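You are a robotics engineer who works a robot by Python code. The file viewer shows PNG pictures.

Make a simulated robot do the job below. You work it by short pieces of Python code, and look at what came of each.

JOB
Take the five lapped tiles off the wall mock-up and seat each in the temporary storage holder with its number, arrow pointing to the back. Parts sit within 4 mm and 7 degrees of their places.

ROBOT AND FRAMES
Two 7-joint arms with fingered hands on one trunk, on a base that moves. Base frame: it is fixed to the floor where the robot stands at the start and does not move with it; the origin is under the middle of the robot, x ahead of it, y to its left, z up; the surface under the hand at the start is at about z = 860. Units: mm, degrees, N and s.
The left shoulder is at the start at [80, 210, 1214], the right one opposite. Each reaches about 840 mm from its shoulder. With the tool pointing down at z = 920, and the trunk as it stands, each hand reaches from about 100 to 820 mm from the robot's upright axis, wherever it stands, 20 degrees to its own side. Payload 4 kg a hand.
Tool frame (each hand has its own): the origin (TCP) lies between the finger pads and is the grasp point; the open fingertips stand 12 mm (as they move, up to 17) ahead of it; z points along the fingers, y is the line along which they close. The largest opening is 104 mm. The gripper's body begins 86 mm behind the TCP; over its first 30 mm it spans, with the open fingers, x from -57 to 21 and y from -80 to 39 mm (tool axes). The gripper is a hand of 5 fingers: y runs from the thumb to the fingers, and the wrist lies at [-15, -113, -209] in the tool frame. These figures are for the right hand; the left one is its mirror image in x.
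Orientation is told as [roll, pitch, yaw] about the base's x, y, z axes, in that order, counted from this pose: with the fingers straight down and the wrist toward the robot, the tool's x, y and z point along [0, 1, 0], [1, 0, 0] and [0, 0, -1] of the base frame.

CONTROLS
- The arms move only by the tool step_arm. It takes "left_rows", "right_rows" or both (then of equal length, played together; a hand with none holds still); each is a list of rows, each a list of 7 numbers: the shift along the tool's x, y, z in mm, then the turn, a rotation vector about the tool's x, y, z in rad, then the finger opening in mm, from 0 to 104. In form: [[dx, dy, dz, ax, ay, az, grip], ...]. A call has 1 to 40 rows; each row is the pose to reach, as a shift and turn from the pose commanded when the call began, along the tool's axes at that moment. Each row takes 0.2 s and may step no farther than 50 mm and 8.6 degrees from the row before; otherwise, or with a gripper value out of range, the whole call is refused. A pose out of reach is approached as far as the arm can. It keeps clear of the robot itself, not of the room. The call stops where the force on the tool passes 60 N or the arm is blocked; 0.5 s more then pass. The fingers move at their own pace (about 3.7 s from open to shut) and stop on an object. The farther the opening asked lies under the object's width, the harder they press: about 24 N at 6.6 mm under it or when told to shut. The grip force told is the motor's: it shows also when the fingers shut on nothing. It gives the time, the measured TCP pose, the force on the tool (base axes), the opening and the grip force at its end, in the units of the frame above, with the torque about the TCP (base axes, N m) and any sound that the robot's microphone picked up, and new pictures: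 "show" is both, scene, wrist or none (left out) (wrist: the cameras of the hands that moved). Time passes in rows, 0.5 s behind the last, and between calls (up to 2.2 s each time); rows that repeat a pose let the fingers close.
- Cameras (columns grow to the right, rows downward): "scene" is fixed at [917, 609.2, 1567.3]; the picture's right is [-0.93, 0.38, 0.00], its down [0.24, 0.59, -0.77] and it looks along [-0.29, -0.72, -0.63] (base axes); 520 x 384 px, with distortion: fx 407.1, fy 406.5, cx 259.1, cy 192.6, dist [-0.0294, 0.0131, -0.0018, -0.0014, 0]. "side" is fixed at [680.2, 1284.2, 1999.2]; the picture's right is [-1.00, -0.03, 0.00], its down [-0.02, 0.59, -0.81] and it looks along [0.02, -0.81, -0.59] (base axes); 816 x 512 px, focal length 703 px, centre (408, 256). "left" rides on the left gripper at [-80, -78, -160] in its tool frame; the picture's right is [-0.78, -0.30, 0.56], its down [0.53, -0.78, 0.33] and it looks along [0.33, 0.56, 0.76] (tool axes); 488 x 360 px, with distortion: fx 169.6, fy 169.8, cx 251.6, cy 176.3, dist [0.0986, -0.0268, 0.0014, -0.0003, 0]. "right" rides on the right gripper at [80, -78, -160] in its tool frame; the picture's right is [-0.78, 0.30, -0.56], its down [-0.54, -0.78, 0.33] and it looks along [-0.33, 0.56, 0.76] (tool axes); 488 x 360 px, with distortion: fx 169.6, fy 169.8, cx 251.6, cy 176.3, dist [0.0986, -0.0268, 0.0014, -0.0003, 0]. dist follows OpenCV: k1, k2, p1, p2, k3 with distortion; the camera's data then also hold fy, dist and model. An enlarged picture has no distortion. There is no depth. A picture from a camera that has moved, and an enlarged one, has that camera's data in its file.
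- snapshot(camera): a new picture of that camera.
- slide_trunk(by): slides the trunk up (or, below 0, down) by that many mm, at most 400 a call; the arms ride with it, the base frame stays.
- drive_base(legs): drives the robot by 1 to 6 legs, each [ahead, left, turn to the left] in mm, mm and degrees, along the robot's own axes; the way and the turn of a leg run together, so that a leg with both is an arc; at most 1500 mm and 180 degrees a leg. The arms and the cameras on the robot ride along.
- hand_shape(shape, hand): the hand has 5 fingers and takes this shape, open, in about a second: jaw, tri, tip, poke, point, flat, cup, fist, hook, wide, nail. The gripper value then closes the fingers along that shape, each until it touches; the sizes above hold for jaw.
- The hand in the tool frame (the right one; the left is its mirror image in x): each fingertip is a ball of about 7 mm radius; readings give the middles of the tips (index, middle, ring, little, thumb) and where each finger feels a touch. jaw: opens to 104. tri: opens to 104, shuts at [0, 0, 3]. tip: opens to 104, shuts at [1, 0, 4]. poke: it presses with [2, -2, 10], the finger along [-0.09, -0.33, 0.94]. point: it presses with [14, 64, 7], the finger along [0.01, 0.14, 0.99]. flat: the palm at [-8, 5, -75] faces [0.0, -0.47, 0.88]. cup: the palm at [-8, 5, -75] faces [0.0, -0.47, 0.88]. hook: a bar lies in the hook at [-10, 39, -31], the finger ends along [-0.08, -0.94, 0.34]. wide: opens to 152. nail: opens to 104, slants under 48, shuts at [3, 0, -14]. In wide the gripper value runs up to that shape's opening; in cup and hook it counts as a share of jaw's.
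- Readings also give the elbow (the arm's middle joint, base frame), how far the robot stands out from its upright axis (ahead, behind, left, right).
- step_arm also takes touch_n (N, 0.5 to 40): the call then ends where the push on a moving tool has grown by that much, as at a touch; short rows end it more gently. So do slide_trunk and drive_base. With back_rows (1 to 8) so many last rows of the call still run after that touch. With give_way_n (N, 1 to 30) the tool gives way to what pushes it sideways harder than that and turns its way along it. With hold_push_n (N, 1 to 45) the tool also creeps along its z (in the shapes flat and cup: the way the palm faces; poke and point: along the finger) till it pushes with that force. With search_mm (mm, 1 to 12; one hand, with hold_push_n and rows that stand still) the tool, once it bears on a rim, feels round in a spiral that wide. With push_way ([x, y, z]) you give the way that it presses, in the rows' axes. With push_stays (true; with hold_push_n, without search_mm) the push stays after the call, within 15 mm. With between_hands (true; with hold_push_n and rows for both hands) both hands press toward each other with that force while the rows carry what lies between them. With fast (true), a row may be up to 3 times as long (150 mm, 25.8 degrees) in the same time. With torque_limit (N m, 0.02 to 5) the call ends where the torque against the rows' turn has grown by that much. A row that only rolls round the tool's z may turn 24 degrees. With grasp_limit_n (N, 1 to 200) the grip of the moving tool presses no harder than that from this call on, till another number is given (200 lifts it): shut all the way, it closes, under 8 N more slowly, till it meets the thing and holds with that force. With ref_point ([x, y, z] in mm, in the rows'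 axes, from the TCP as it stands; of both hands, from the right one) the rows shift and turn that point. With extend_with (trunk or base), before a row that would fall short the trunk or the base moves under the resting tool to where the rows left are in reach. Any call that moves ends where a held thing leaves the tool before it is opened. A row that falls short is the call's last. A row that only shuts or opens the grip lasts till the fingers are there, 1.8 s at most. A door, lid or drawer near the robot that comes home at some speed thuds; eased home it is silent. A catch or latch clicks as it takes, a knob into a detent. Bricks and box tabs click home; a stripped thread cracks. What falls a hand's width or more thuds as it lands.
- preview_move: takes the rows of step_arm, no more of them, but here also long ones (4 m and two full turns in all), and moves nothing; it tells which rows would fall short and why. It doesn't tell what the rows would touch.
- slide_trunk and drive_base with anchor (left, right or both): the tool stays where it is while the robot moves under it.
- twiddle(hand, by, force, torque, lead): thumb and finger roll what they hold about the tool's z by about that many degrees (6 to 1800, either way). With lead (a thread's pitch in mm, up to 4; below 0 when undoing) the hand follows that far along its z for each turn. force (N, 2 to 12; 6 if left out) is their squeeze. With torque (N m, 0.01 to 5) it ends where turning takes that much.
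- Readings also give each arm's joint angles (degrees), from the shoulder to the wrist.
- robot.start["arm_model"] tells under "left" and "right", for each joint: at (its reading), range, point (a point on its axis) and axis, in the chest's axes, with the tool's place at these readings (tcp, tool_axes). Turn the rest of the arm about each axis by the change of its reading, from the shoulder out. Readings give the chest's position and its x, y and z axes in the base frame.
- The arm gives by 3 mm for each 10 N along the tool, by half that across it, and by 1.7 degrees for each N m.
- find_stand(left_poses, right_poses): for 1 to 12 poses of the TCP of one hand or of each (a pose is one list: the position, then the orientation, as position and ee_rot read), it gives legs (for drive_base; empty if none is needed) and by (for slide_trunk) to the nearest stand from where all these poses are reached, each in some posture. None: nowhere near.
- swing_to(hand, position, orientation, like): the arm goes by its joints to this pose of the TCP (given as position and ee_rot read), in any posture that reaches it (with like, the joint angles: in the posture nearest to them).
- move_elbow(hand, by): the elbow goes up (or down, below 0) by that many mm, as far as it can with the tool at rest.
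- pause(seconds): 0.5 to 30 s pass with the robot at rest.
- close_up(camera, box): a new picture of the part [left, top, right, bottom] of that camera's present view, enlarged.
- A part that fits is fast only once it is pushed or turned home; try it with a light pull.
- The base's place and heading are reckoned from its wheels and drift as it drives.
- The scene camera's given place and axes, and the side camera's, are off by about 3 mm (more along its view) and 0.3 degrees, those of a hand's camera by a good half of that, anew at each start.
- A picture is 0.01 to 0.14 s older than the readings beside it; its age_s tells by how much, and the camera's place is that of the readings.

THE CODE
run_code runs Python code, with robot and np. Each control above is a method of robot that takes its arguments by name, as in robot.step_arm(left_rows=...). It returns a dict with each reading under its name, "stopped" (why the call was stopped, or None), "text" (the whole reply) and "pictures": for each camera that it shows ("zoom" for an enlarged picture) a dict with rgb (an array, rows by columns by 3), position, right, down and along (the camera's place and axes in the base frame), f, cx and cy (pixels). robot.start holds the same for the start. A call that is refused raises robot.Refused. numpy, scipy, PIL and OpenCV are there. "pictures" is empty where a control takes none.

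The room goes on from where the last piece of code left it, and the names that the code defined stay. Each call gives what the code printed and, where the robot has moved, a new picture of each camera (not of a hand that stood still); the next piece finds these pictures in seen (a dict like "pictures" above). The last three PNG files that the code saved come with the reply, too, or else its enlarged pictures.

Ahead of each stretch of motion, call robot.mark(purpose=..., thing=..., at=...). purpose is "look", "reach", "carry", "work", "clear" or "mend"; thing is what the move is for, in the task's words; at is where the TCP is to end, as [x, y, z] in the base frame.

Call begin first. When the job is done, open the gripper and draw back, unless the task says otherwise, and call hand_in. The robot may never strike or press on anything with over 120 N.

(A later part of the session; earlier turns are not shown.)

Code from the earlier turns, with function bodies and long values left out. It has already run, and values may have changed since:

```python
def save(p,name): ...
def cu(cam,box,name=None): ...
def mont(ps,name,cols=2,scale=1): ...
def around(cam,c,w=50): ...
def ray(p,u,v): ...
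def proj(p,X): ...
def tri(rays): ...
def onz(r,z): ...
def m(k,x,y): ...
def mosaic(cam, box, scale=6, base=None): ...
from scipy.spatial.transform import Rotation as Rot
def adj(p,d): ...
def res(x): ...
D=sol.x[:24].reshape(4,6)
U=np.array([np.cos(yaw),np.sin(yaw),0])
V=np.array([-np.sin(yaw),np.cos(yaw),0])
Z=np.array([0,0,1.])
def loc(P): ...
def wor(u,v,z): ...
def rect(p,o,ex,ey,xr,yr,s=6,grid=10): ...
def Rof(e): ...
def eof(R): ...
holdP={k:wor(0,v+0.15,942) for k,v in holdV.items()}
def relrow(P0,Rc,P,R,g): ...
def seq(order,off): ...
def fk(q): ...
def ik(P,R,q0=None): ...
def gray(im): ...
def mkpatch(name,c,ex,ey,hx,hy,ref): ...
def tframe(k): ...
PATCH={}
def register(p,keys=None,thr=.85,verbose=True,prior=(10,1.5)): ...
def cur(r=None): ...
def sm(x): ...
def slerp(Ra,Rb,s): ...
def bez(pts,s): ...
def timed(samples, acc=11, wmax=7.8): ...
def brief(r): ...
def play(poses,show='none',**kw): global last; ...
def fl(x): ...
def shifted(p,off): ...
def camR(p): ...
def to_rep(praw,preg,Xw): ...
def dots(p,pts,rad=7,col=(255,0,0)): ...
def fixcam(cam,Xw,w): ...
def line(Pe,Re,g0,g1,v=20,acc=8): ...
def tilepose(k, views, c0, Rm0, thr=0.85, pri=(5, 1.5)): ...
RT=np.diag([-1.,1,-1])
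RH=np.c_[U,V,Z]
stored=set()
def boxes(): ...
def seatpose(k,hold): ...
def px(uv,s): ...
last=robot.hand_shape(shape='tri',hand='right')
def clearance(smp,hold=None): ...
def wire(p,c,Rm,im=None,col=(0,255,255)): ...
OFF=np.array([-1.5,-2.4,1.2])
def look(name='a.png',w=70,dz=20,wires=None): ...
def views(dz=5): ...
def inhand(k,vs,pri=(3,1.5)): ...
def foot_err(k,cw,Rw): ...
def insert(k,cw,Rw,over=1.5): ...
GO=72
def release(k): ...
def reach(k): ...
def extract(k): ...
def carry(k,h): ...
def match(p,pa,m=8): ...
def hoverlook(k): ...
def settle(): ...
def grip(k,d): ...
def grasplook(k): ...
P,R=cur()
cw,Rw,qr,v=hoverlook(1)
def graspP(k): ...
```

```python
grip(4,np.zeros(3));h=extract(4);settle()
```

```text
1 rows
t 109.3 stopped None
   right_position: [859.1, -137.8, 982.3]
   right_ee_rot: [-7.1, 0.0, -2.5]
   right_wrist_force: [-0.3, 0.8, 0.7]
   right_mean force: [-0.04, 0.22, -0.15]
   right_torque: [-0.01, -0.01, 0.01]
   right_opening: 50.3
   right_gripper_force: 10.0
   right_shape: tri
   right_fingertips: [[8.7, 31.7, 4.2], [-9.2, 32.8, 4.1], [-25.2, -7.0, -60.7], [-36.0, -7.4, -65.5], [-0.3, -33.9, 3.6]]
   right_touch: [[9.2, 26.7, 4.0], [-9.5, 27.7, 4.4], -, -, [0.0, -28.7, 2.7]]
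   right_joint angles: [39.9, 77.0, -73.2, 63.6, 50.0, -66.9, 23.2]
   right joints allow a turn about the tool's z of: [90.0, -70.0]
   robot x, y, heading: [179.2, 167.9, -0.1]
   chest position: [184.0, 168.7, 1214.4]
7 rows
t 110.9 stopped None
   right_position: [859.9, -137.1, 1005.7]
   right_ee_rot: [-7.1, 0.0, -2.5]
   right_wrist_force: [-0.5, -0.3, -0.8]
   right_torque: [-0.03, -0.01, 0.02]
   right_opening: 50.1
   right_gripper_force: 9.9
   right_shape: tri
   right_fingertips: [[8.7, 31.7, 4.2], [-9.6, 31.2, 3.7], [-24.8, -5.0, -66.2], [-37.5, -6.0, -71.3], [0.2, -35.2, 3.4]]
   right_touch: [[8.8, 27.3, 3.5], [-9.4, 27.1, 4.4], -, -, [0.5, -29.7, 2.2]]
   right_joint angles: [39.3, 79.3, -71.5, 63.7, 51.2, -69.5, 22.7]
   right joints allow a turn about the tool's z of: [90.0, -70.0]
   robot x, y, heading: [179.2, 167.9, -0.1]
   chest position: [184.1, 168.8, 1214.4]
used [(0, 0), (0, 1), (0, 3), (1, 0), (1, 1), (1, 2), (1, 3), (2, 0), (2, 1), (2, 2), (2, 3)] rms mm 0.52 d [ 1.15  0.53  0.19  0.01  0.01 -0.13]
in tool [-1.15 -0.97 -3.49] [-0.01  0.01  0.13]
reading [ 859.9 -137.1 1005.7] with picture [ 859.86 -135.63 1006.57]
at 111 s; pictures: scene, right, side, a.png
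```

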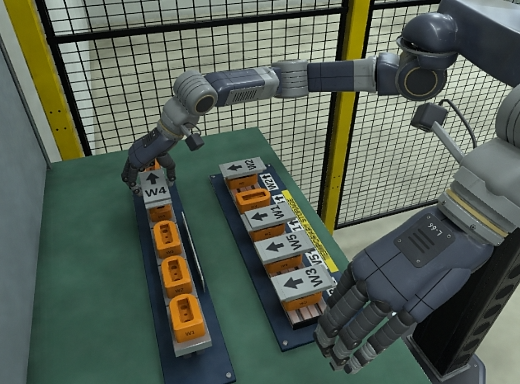

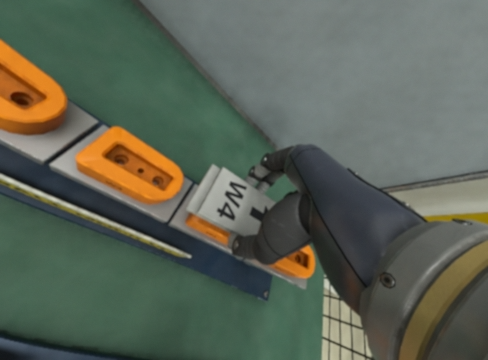

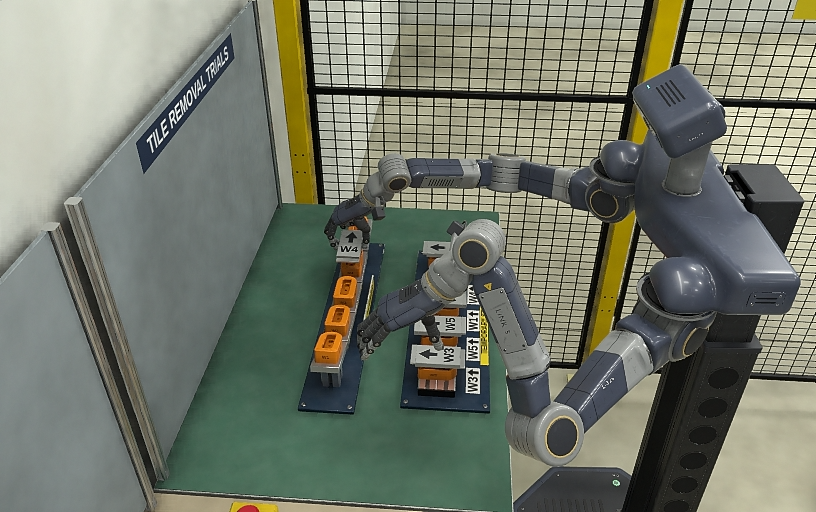

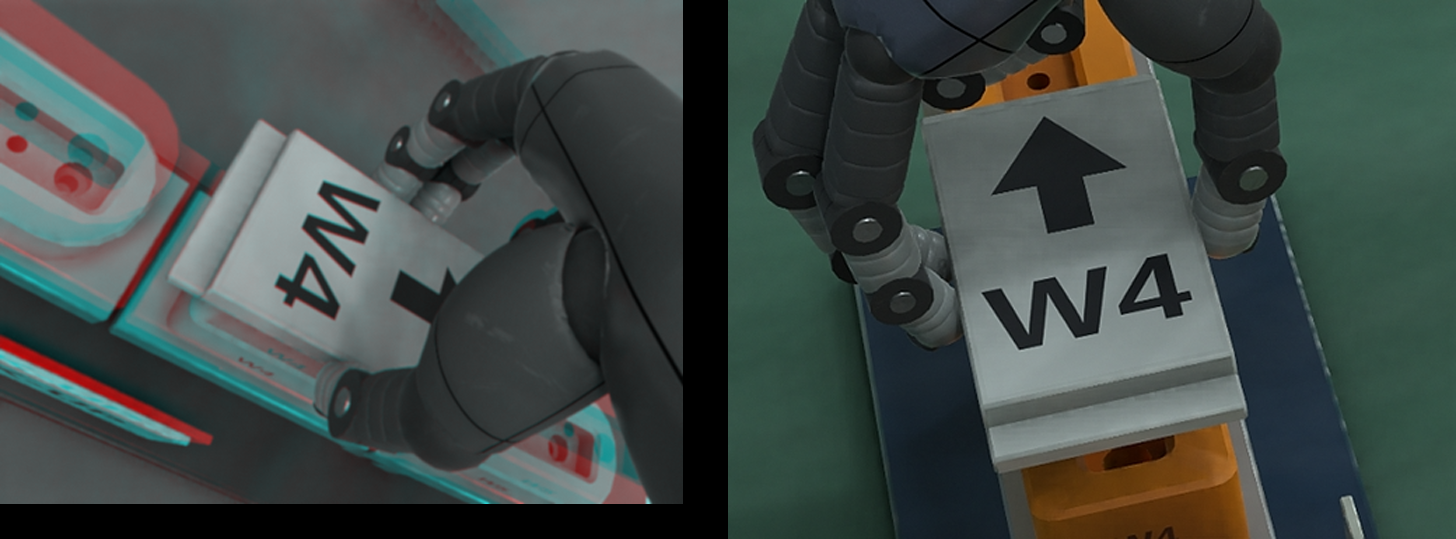

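```python
h=(np.array([-1.2,-1.4,-3]),RT)
carry(4,h)
if not last['stopped']: settle();cw,Rw,qr,v=hoverlook(4)
```

```text
[(10, 'WH4'), (13, 'WH4'), (16, 'WH4'), (20, 'WH4'), (34, 'WH4'), (47, 'WH4'), (53, 'WH4'), (59, 'WH4'), (65, 'WH4'), (67, 'S1'), (64, 'S1'), (62, 'H4'), (61, 'H4'), (59, 'H4'), (57, 'H4'), (54, 'H4'), (50, 'H4'), (44, 'H4'), (32, 'H4'), (18, 'H4'), (10, 'H4'), (7, 'H4')]
22 rows
t 115.7 stopped None
   right_position: [626.2, -116.6, 957.5]
   right_ee_rot: [0.0, 0.0, 86.5]
   right_wrist_force: [-0.2, 0.0, -0.6]
   right_torque: [-0.01, 0.03, -0.01]
   right_opening: 50.1
   right_gripper_force: 9.8
   right_shape: tri
   right_fingertips: [[8.7, 31.7, 4.2], [-9.6, 31.2, 3.7], [-25.0, -4.4, -65.7], [-37.5, -6.0, -71.3], [0.6, -35.2, 3.0]]
   right_touch: [[9.3, 26.8, 3.9], [-8.1, 25.8, 4.5], -, -, [1.3, -28.9, 3.5]]
   right_joint angles: [66.6, 65.5, -70.8, 84.0, 98.6, -94.0, -70.8]
   right joints allow a turn about the tool's z of: [140.0, -120.0]
   robot x, y, heading: [179.2, 167.9, -0.1]
   chest position: [183.4, 168.5, 1214.0]
[ 626.07 -117.1   959.4 ]
reading [ 626.2 -116.6  957.5] with picture [ 627.58 -117.27  958.35]
reg 10 [-0.17  2.98 -0.18  0.02  0.01 -0.03]
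used [(0, 0), (0, 1), (0, 3), (1, 2)] rms mm 0.09 d [ 0.6   1.29  1.54 -0.03 -0.35 -1.31]
in tool [-0.6  -0.21 -4.84] [ 0.03 -0.35  1.31]
foot off pocket floor (u,v,z) [-0.24 -0.2  20.59] angles [ 0.02 -0.22 -1.83]
at 116 s; pictures: scene, right, side, a.png
```

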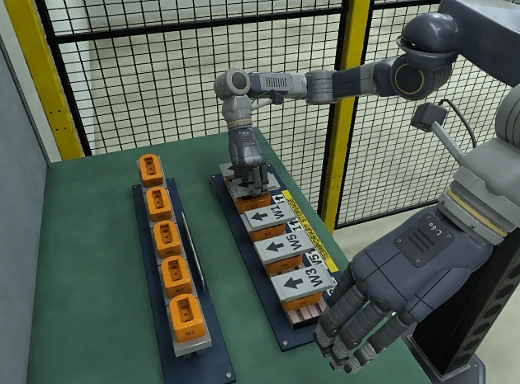

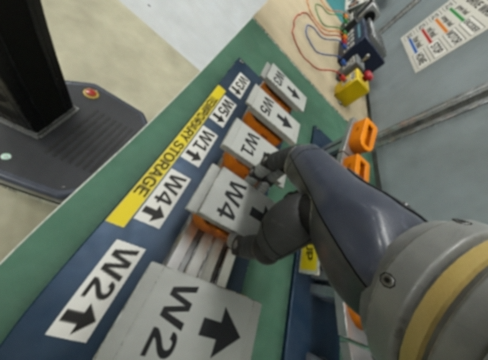

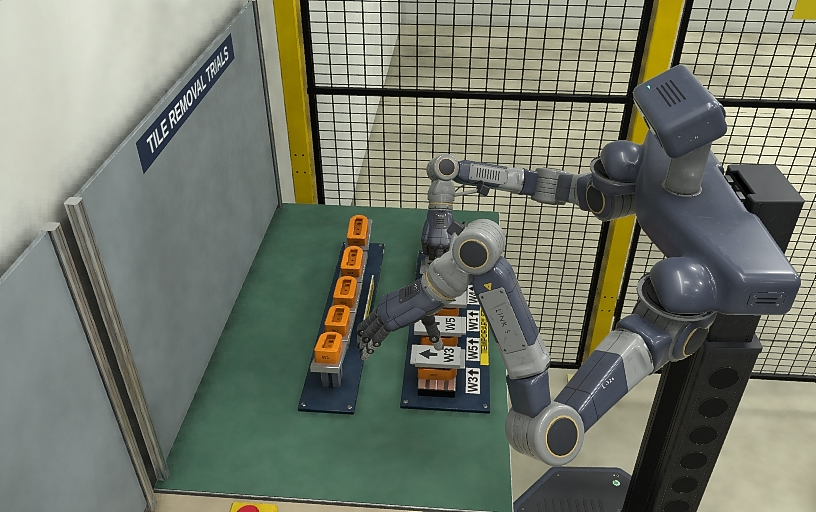

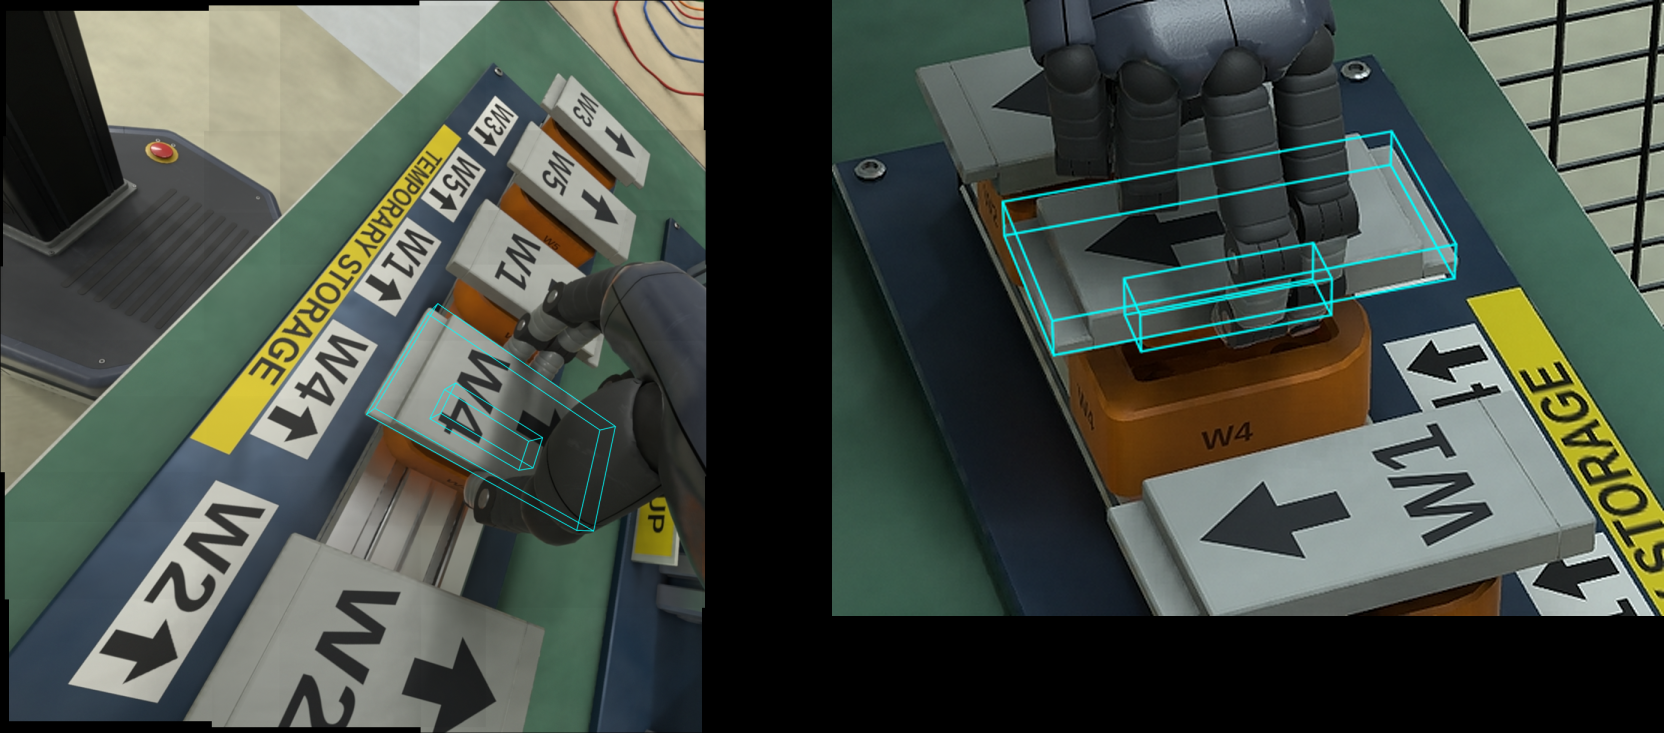

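```python
Rw=Rot.from_rotvec([0,0,np.radians(0.4)]).as_matrix()@Rw
insert(4,cw,Rw,over=1.2);settle();cw,Rw,qr,v=hoverlook(4)
```

```text
foot off pocket floor (u,v,z) [-0.24 -0.2  20.59] angles [ 0.02 -0.22 -1.43]
8 rows
t 117.5 stopped None
   right_position: [626.8, -117.1, 939.1]
   right_ee_rot: [-0.3, 0.1, 88.0]
   right_wrist_force: [0.9, -0.4, 2.4]
   right_torque: [-0.02, -0.01, 0.0]
   right_opening: 49.2
   right_gripper_force: 10.3
   right_shape: tri
   right_fingertips: [[9.4, 31.5, 4.3], [-8.3, 30.9, 3.4], [-25.0, -4.4, -65.7], [-37.5, -6.0, -71.3], [-0.1, -35.1, 3.1]]
   right_touch: [[8.6, 26.0, 3.9], [-7.7, 25.7, 4.5], -, -, [0.5, -30.2, 3.6]]
   right_joint angles: [66.4, 63.4, -72.1, 82.9, 96.8, -93.2, -74.0]
   right joints allow a turn about the tool's z of: [140.0, -120.0]
   robot x, y, heading: [179.2, 167.9, -0.1]
   chest position: [184.4, 168.1, 1214.7]
went down 18.95138912660002 of 20.58696971878112 moved [ -0.3   -0.08 -18.95]
reading [ 626.8 -117.1  939.1] with picture [ 627.06 -116.91  939.64]
reg 10 [ 0.72  3.09 -0.66  0.07 -0.03 -0.09]
used [(0, 0), (0, 1), (0, 3), (1, 2)] rms mm 0.1 d [ 1.46  1.73  0.89  0.02 -0.51 -0.77]
in tool [-1.46  0.23 -4.19] [-0.02 -0.51  0.77]
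foot off pocket floor (u,v,z) [0.79 0.3  1.35] angles [-0.05 -0.8   0.21]
at 118 s; pictures: scene, right, side, a.png
```

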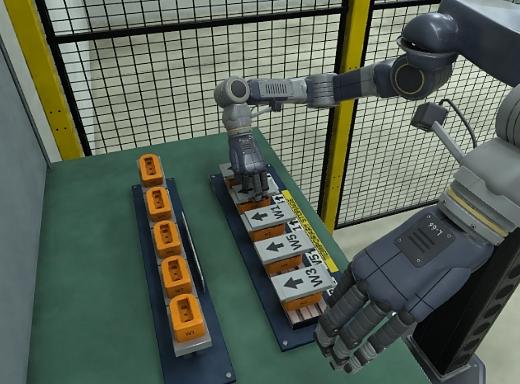

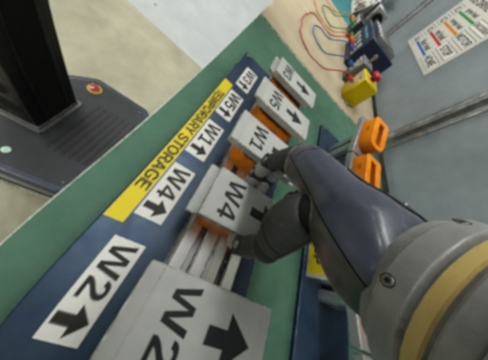

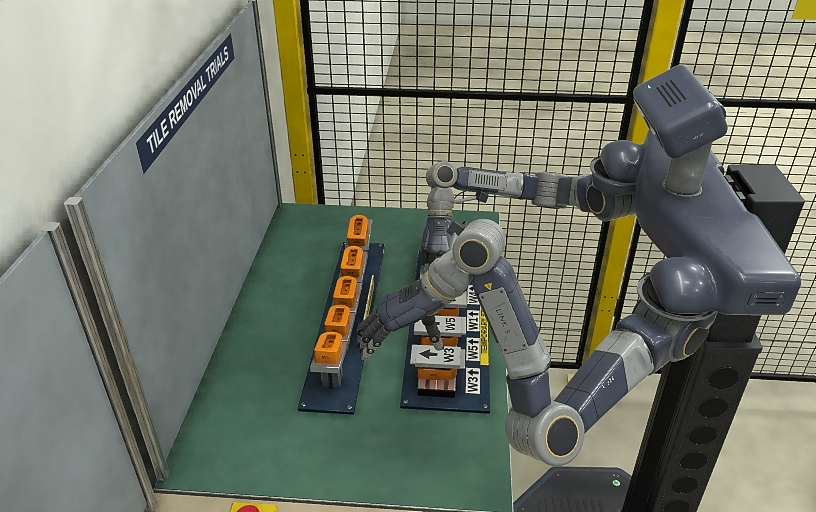

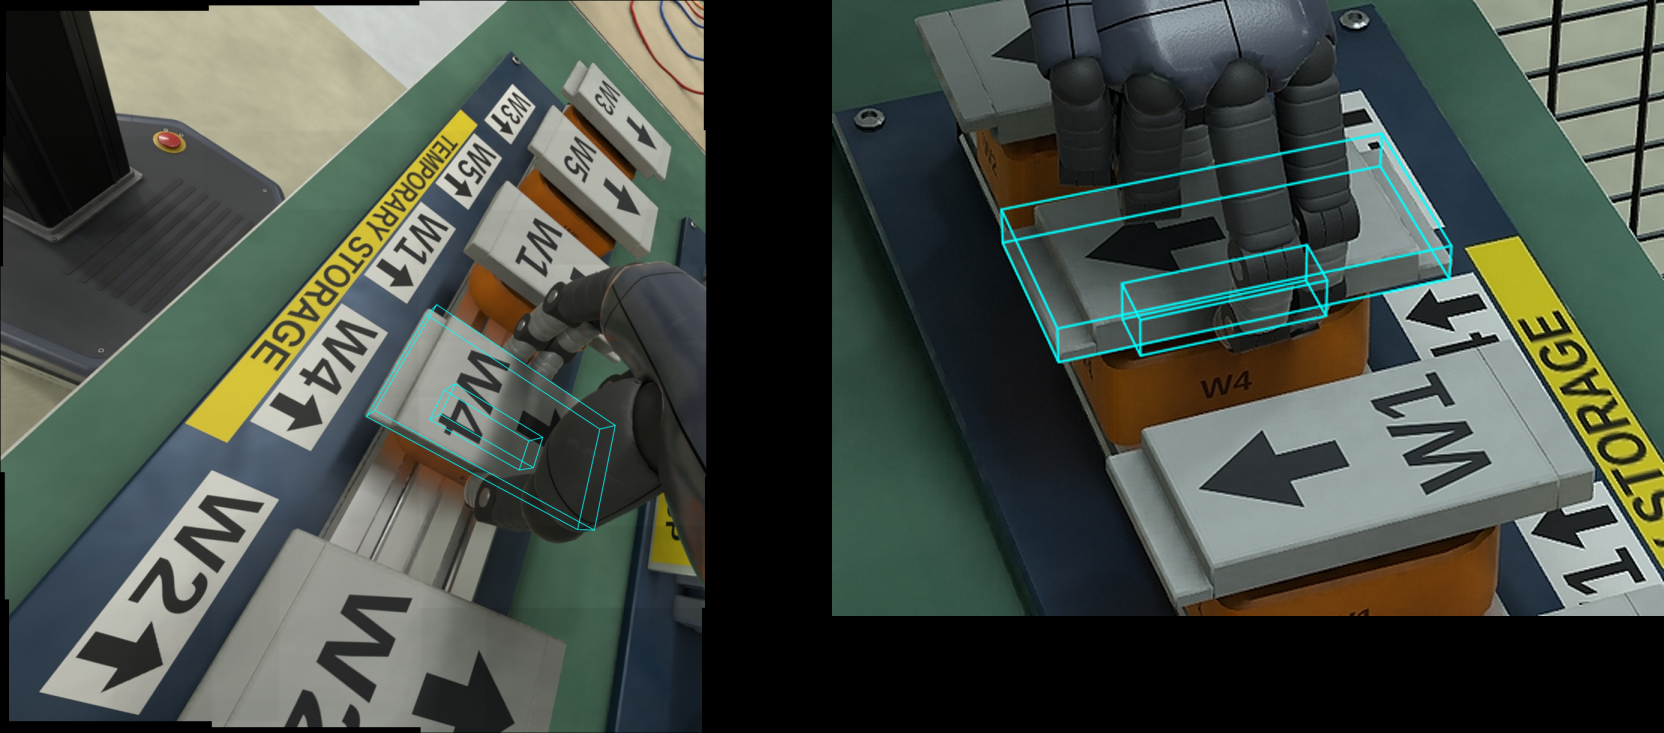

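```python
P,R=cur();stored.add(4);Pe=P+Z*160-U*25;Re=Rof([0,0,50])
poses=[(P,R,GO)]+timed([(bez([P,P+Z*80,Pe],s),slerp(R,Re,sm((s-.2)/.8)),GO,35) for s in np.linspace(0,1,80)],acc=8)
poses=[(p,r,GO if p[2]<P[2]+45 else 104) for p,r,g in poses]
print(clearance(poses));pv=robot.preview_move(right_rows=[relrow(P,R,*p) for p in poses]);print(pv['text'][:200])
assert pv['text'].startswith('every row')
robot.mark(purpose='clear',thing='tile W4',at=fl(Pe));play(poses)
Mh=mosaic('right',[0,0,330,350],4);q=shifted(Mh,OFF);d,ob=register(q,[x for x in PATCH if x[0]=='L'],prior=(3,.3));qr=adj(q,d)
Ms=adj(mosaic('scene',[120,135,380,384],5),D[0])
for k in (3,5,1,4,2):
    print('W',k);cw,Rw=tilepose(k,[qr,Ms],holdP[k]+Z*1.3,RH,pri=(5,1.5));foot_err(k,cw,Rw)
save(Ms,'a.png');save(Mh,'b.png')
```

```text
[(7, 'S4'), (7, 'S4'), (9, 'S4'), (24, 'S4'), (45, 'S1'), (62, 'S1'), (76, 'S1'), (89, 'S1'), (104, 'S1'), (117, 'S1'), (131, 'S1'), (142, 'S1'), (146, 'S1')]
every row is in reach
right fingertips at the last pose, as now bent (base frame): [[615.0, -85.0, 1093.0], [628.0, -96.0, 1093.0], [619.0, -134.0, 1163.0], [627.0, -143.0, 1168.0], [580.0, -142.0, 10
13 rows
t 121.4 stopped None
   right_position: [602.1, -116.2, 1098.3]
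   right_ee_rot: [0.1, 0.1, 50.3]
   right_wrist_force: [1.0, 1.3, -0.4]
   right_torque: [-0.03, 0.02, -0.02]
   right_opening: 96.7
   right_gripper_force: 0.0
   right_shape: tri
   right_fingertips: [[8.9, 58.3, 3.0], [-8.1, 59.3, 4.3], [-25.1, -6.2, -54.4], [-37.1, -9.3, -61.0], [-0.7, -58.0, 1.1]]
   right_joint angles: [75.9, 78.2, -58.3, 103.5, 100.8, -89.5, -22.8]
   right joints allow a turn about the tool's z of: [100.0, -80.0]
   robot x, y, heading: [179.2, 167.9, -0.1]
   chest position: [184.0, 167.5, 1215.1]
[('L30', [1.5, -0.20000000298023224]), ('L31', [1.5, -0.20000000298023224]), ('L50', [1.5, -0.30000001192092896]), ('L51', [1.600000023841858, -0.30000001192092896]), ('L10', [1.7999999523162842, -0.20000000298023224]), ('L11', [1.7999999523162842, -0.20000000298023224]), ('L40', [1.899999976158142, -0.20000000298023224]), ('L41', [2.0, -0.20000000298023224]), ('L20', [2.200000047683716, -0.20000000298023224]), ('L21', [2.299999952316284, -0.20000000298023224])]
n 10 d [ 0.37  1.62 -0.94  0.05 -0.01  0.  ] rms 0.1
W 3
used [(0, 0), (0, 1), (0, 2), (0, 3), (1, 0), (1, 1), (1, 2), (1, 3)] rms mm 0.16 d [ 0.61 -0.82  0.42 -0.13  0.18  0.27]
foot off pocket floor (u,v,z) [ 0.5  -0.9   1.82] angles [-0.13  0.18  0.27]
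W 5
used [(0, 0), (0, 1), (0, 2), (0, 3), (1, 0), (1, 1), (1, 2), (1, 3)] rms mm 0.14 d [ 0.33 -0.83  0.52 -0.14  0.16  0.81]
foot off pocket floor (u,v,z) [ 0.24 -0.91  1.92] angles [-0.14  0.16  0.81]
W 1
used [(0, 0), (0, 1), (0, 2), (0, 3), (1, 0), (1, 1), (1, 2), (1, 3)] rms mm 0.2 d [ 0.11 -0.31  0.52 -0.12  0.2   1.15]
foot off pocket floor (u,v,z) [ 0.   -0.39  1.92] angles [-0.12  0.2   1.15]
W 4
used [(0, 0), (0, 1), (0, 2), (0, 3), (1, 0), (1, 1), (1, 2), (1, 3)] rms mm 0.15 d [0.22 0.18 0.48 0.01 0.23 0.84]
foot off pocket floor (u,v,z) [0.09 0.18 1.88] angles [0.01 0.23 0.84]
W 2
used [(0, 0), (0, 1), (0, 3), (1, 0), (1, 1), (1, 2), (1, 3)] rms mm 0.2 d [-0.68 -0.01  0.29  0.02  0.17 -0.13]
foot off pocket floor (u,v,z) [-0.78  0.    1.69] angles [ 0.02  0.17 -0.13]
at 123 s; pictures: scene, right, side, a.png, b.png
```

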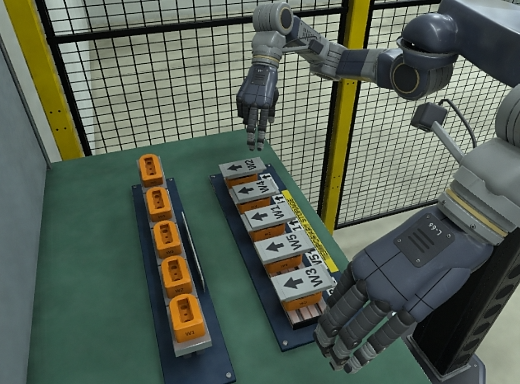

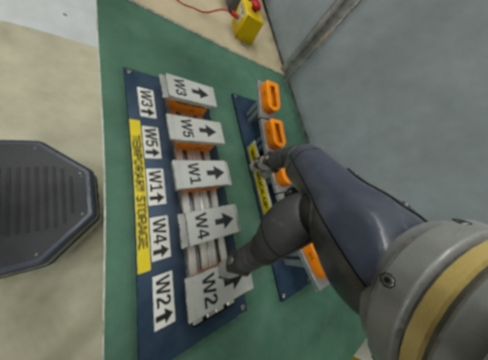

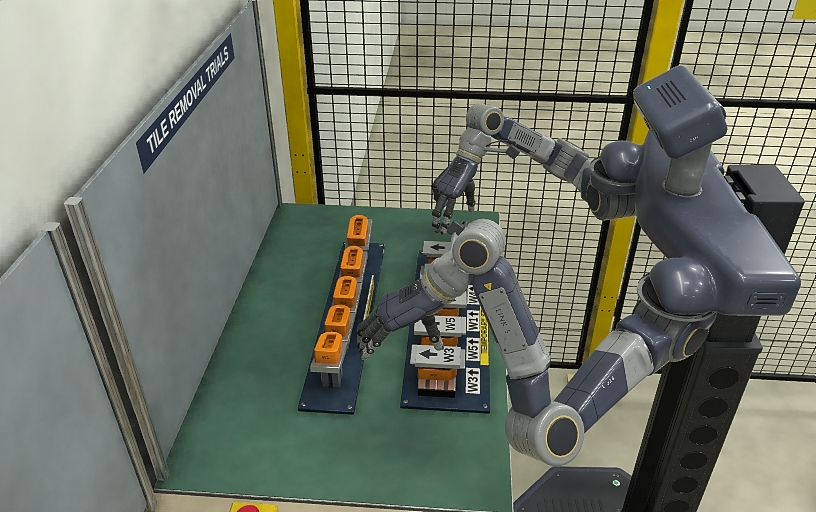

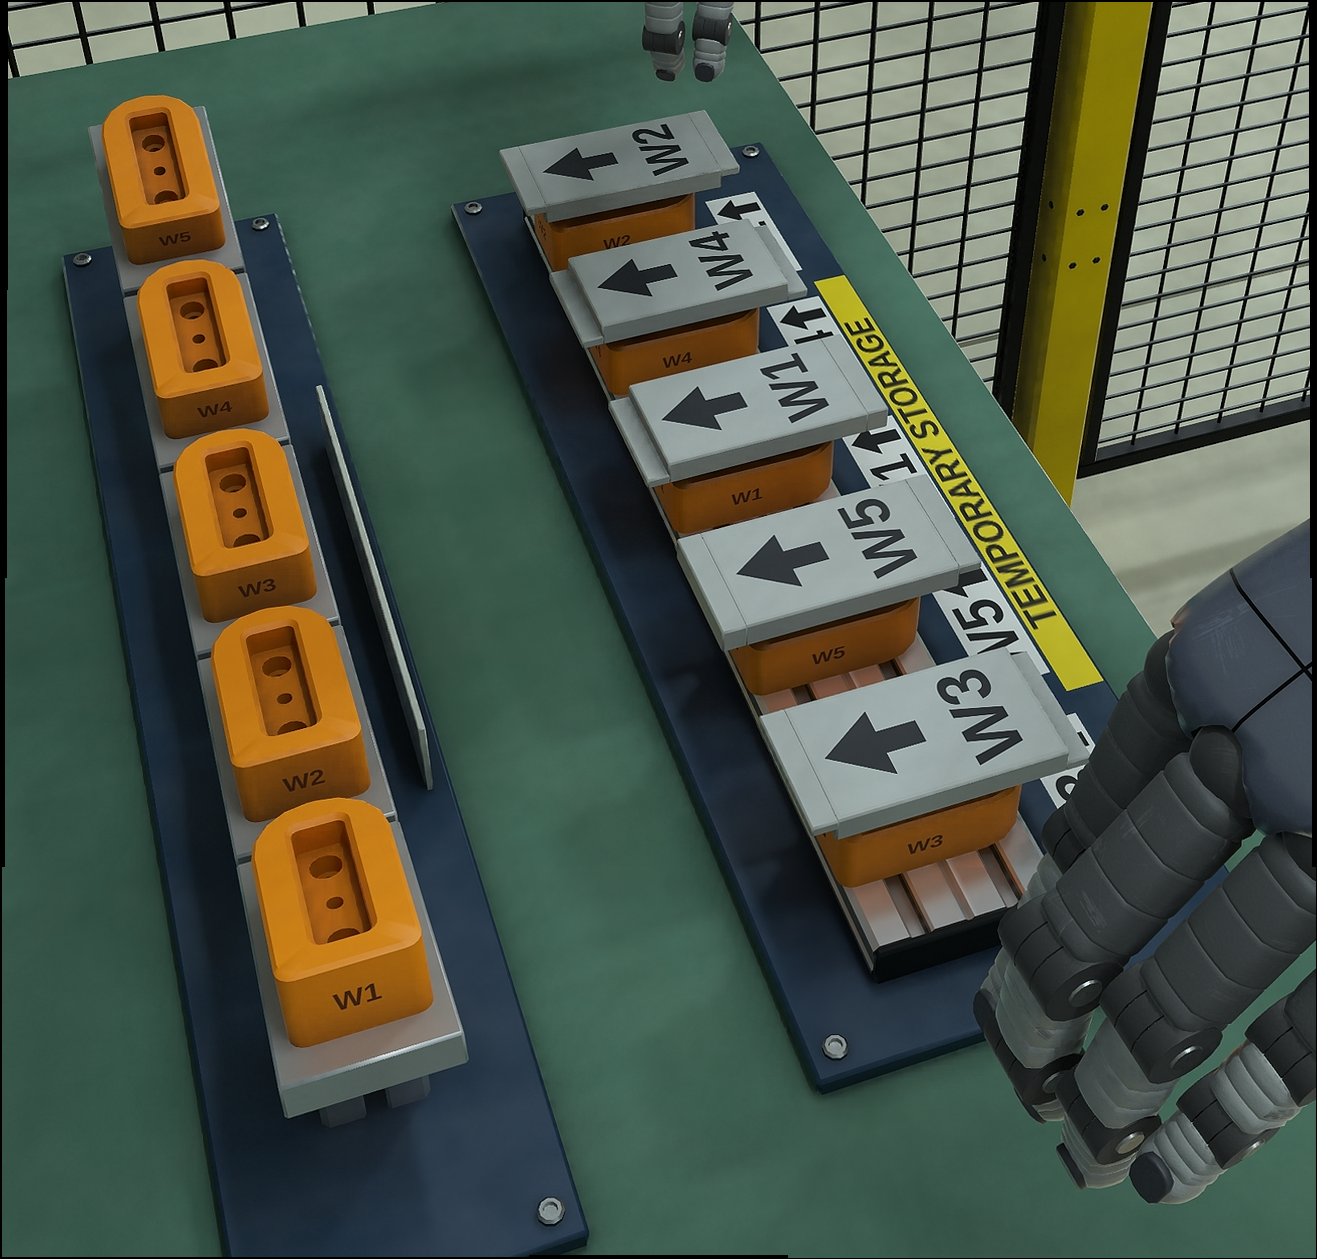

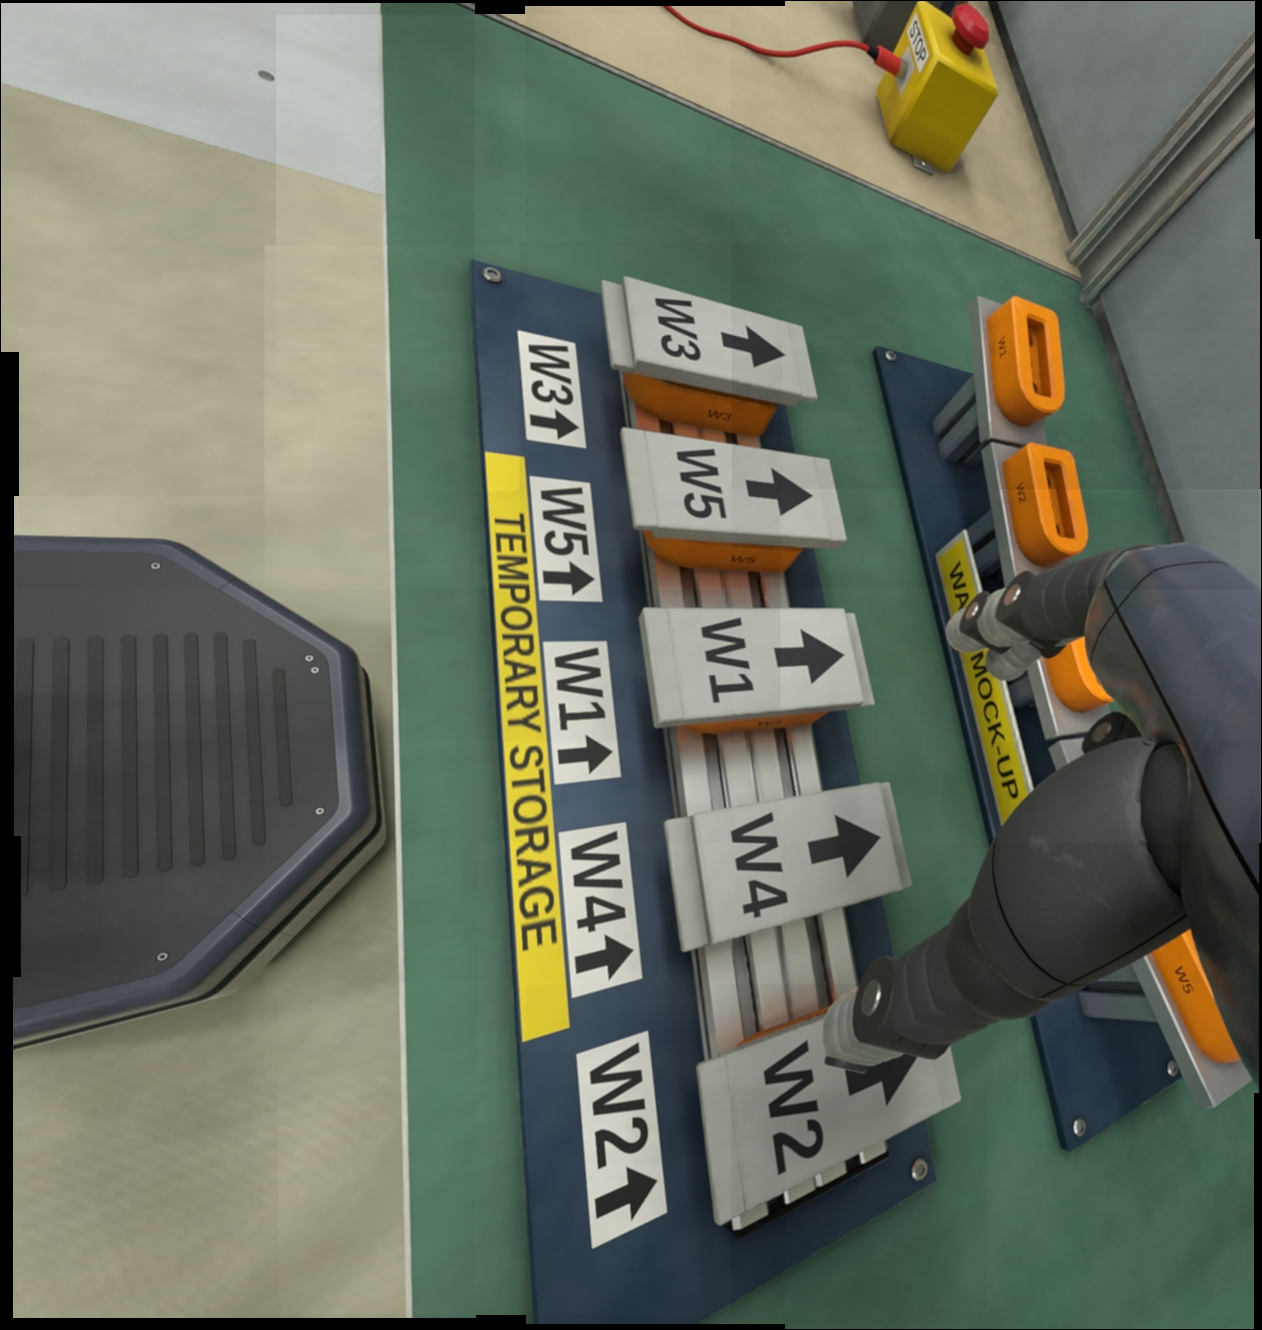

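```python
for k,uv in {3:(240,513),2:(284,699),4:(198,339),1:(335,903)}.items():
    c,a,b,n=tframe(k);Xq,e=tri([ray(Ms,*uv),(c,n)]);print(k,'tile top over wall pocket floor',round(float((c-Xq)@n),1),e)
print('in storage',round(32.5+1.85,1))
```

```text
3 tile top over wall pocket floor 34.8 [0.0, 0.0]
2 tile top over wall pocket floor 34.8 [0.17, 0.17]
4 tile top over wall pocket floor 34.9 [0.18, 0.18]
1 tile top over wall pocket floor 34.7 [0.07, 0.07]
in storage 34.4
at 123 s; pictures: none, as the robot has not moved
```

Request:
hand_in()

```text
Handed in.
```

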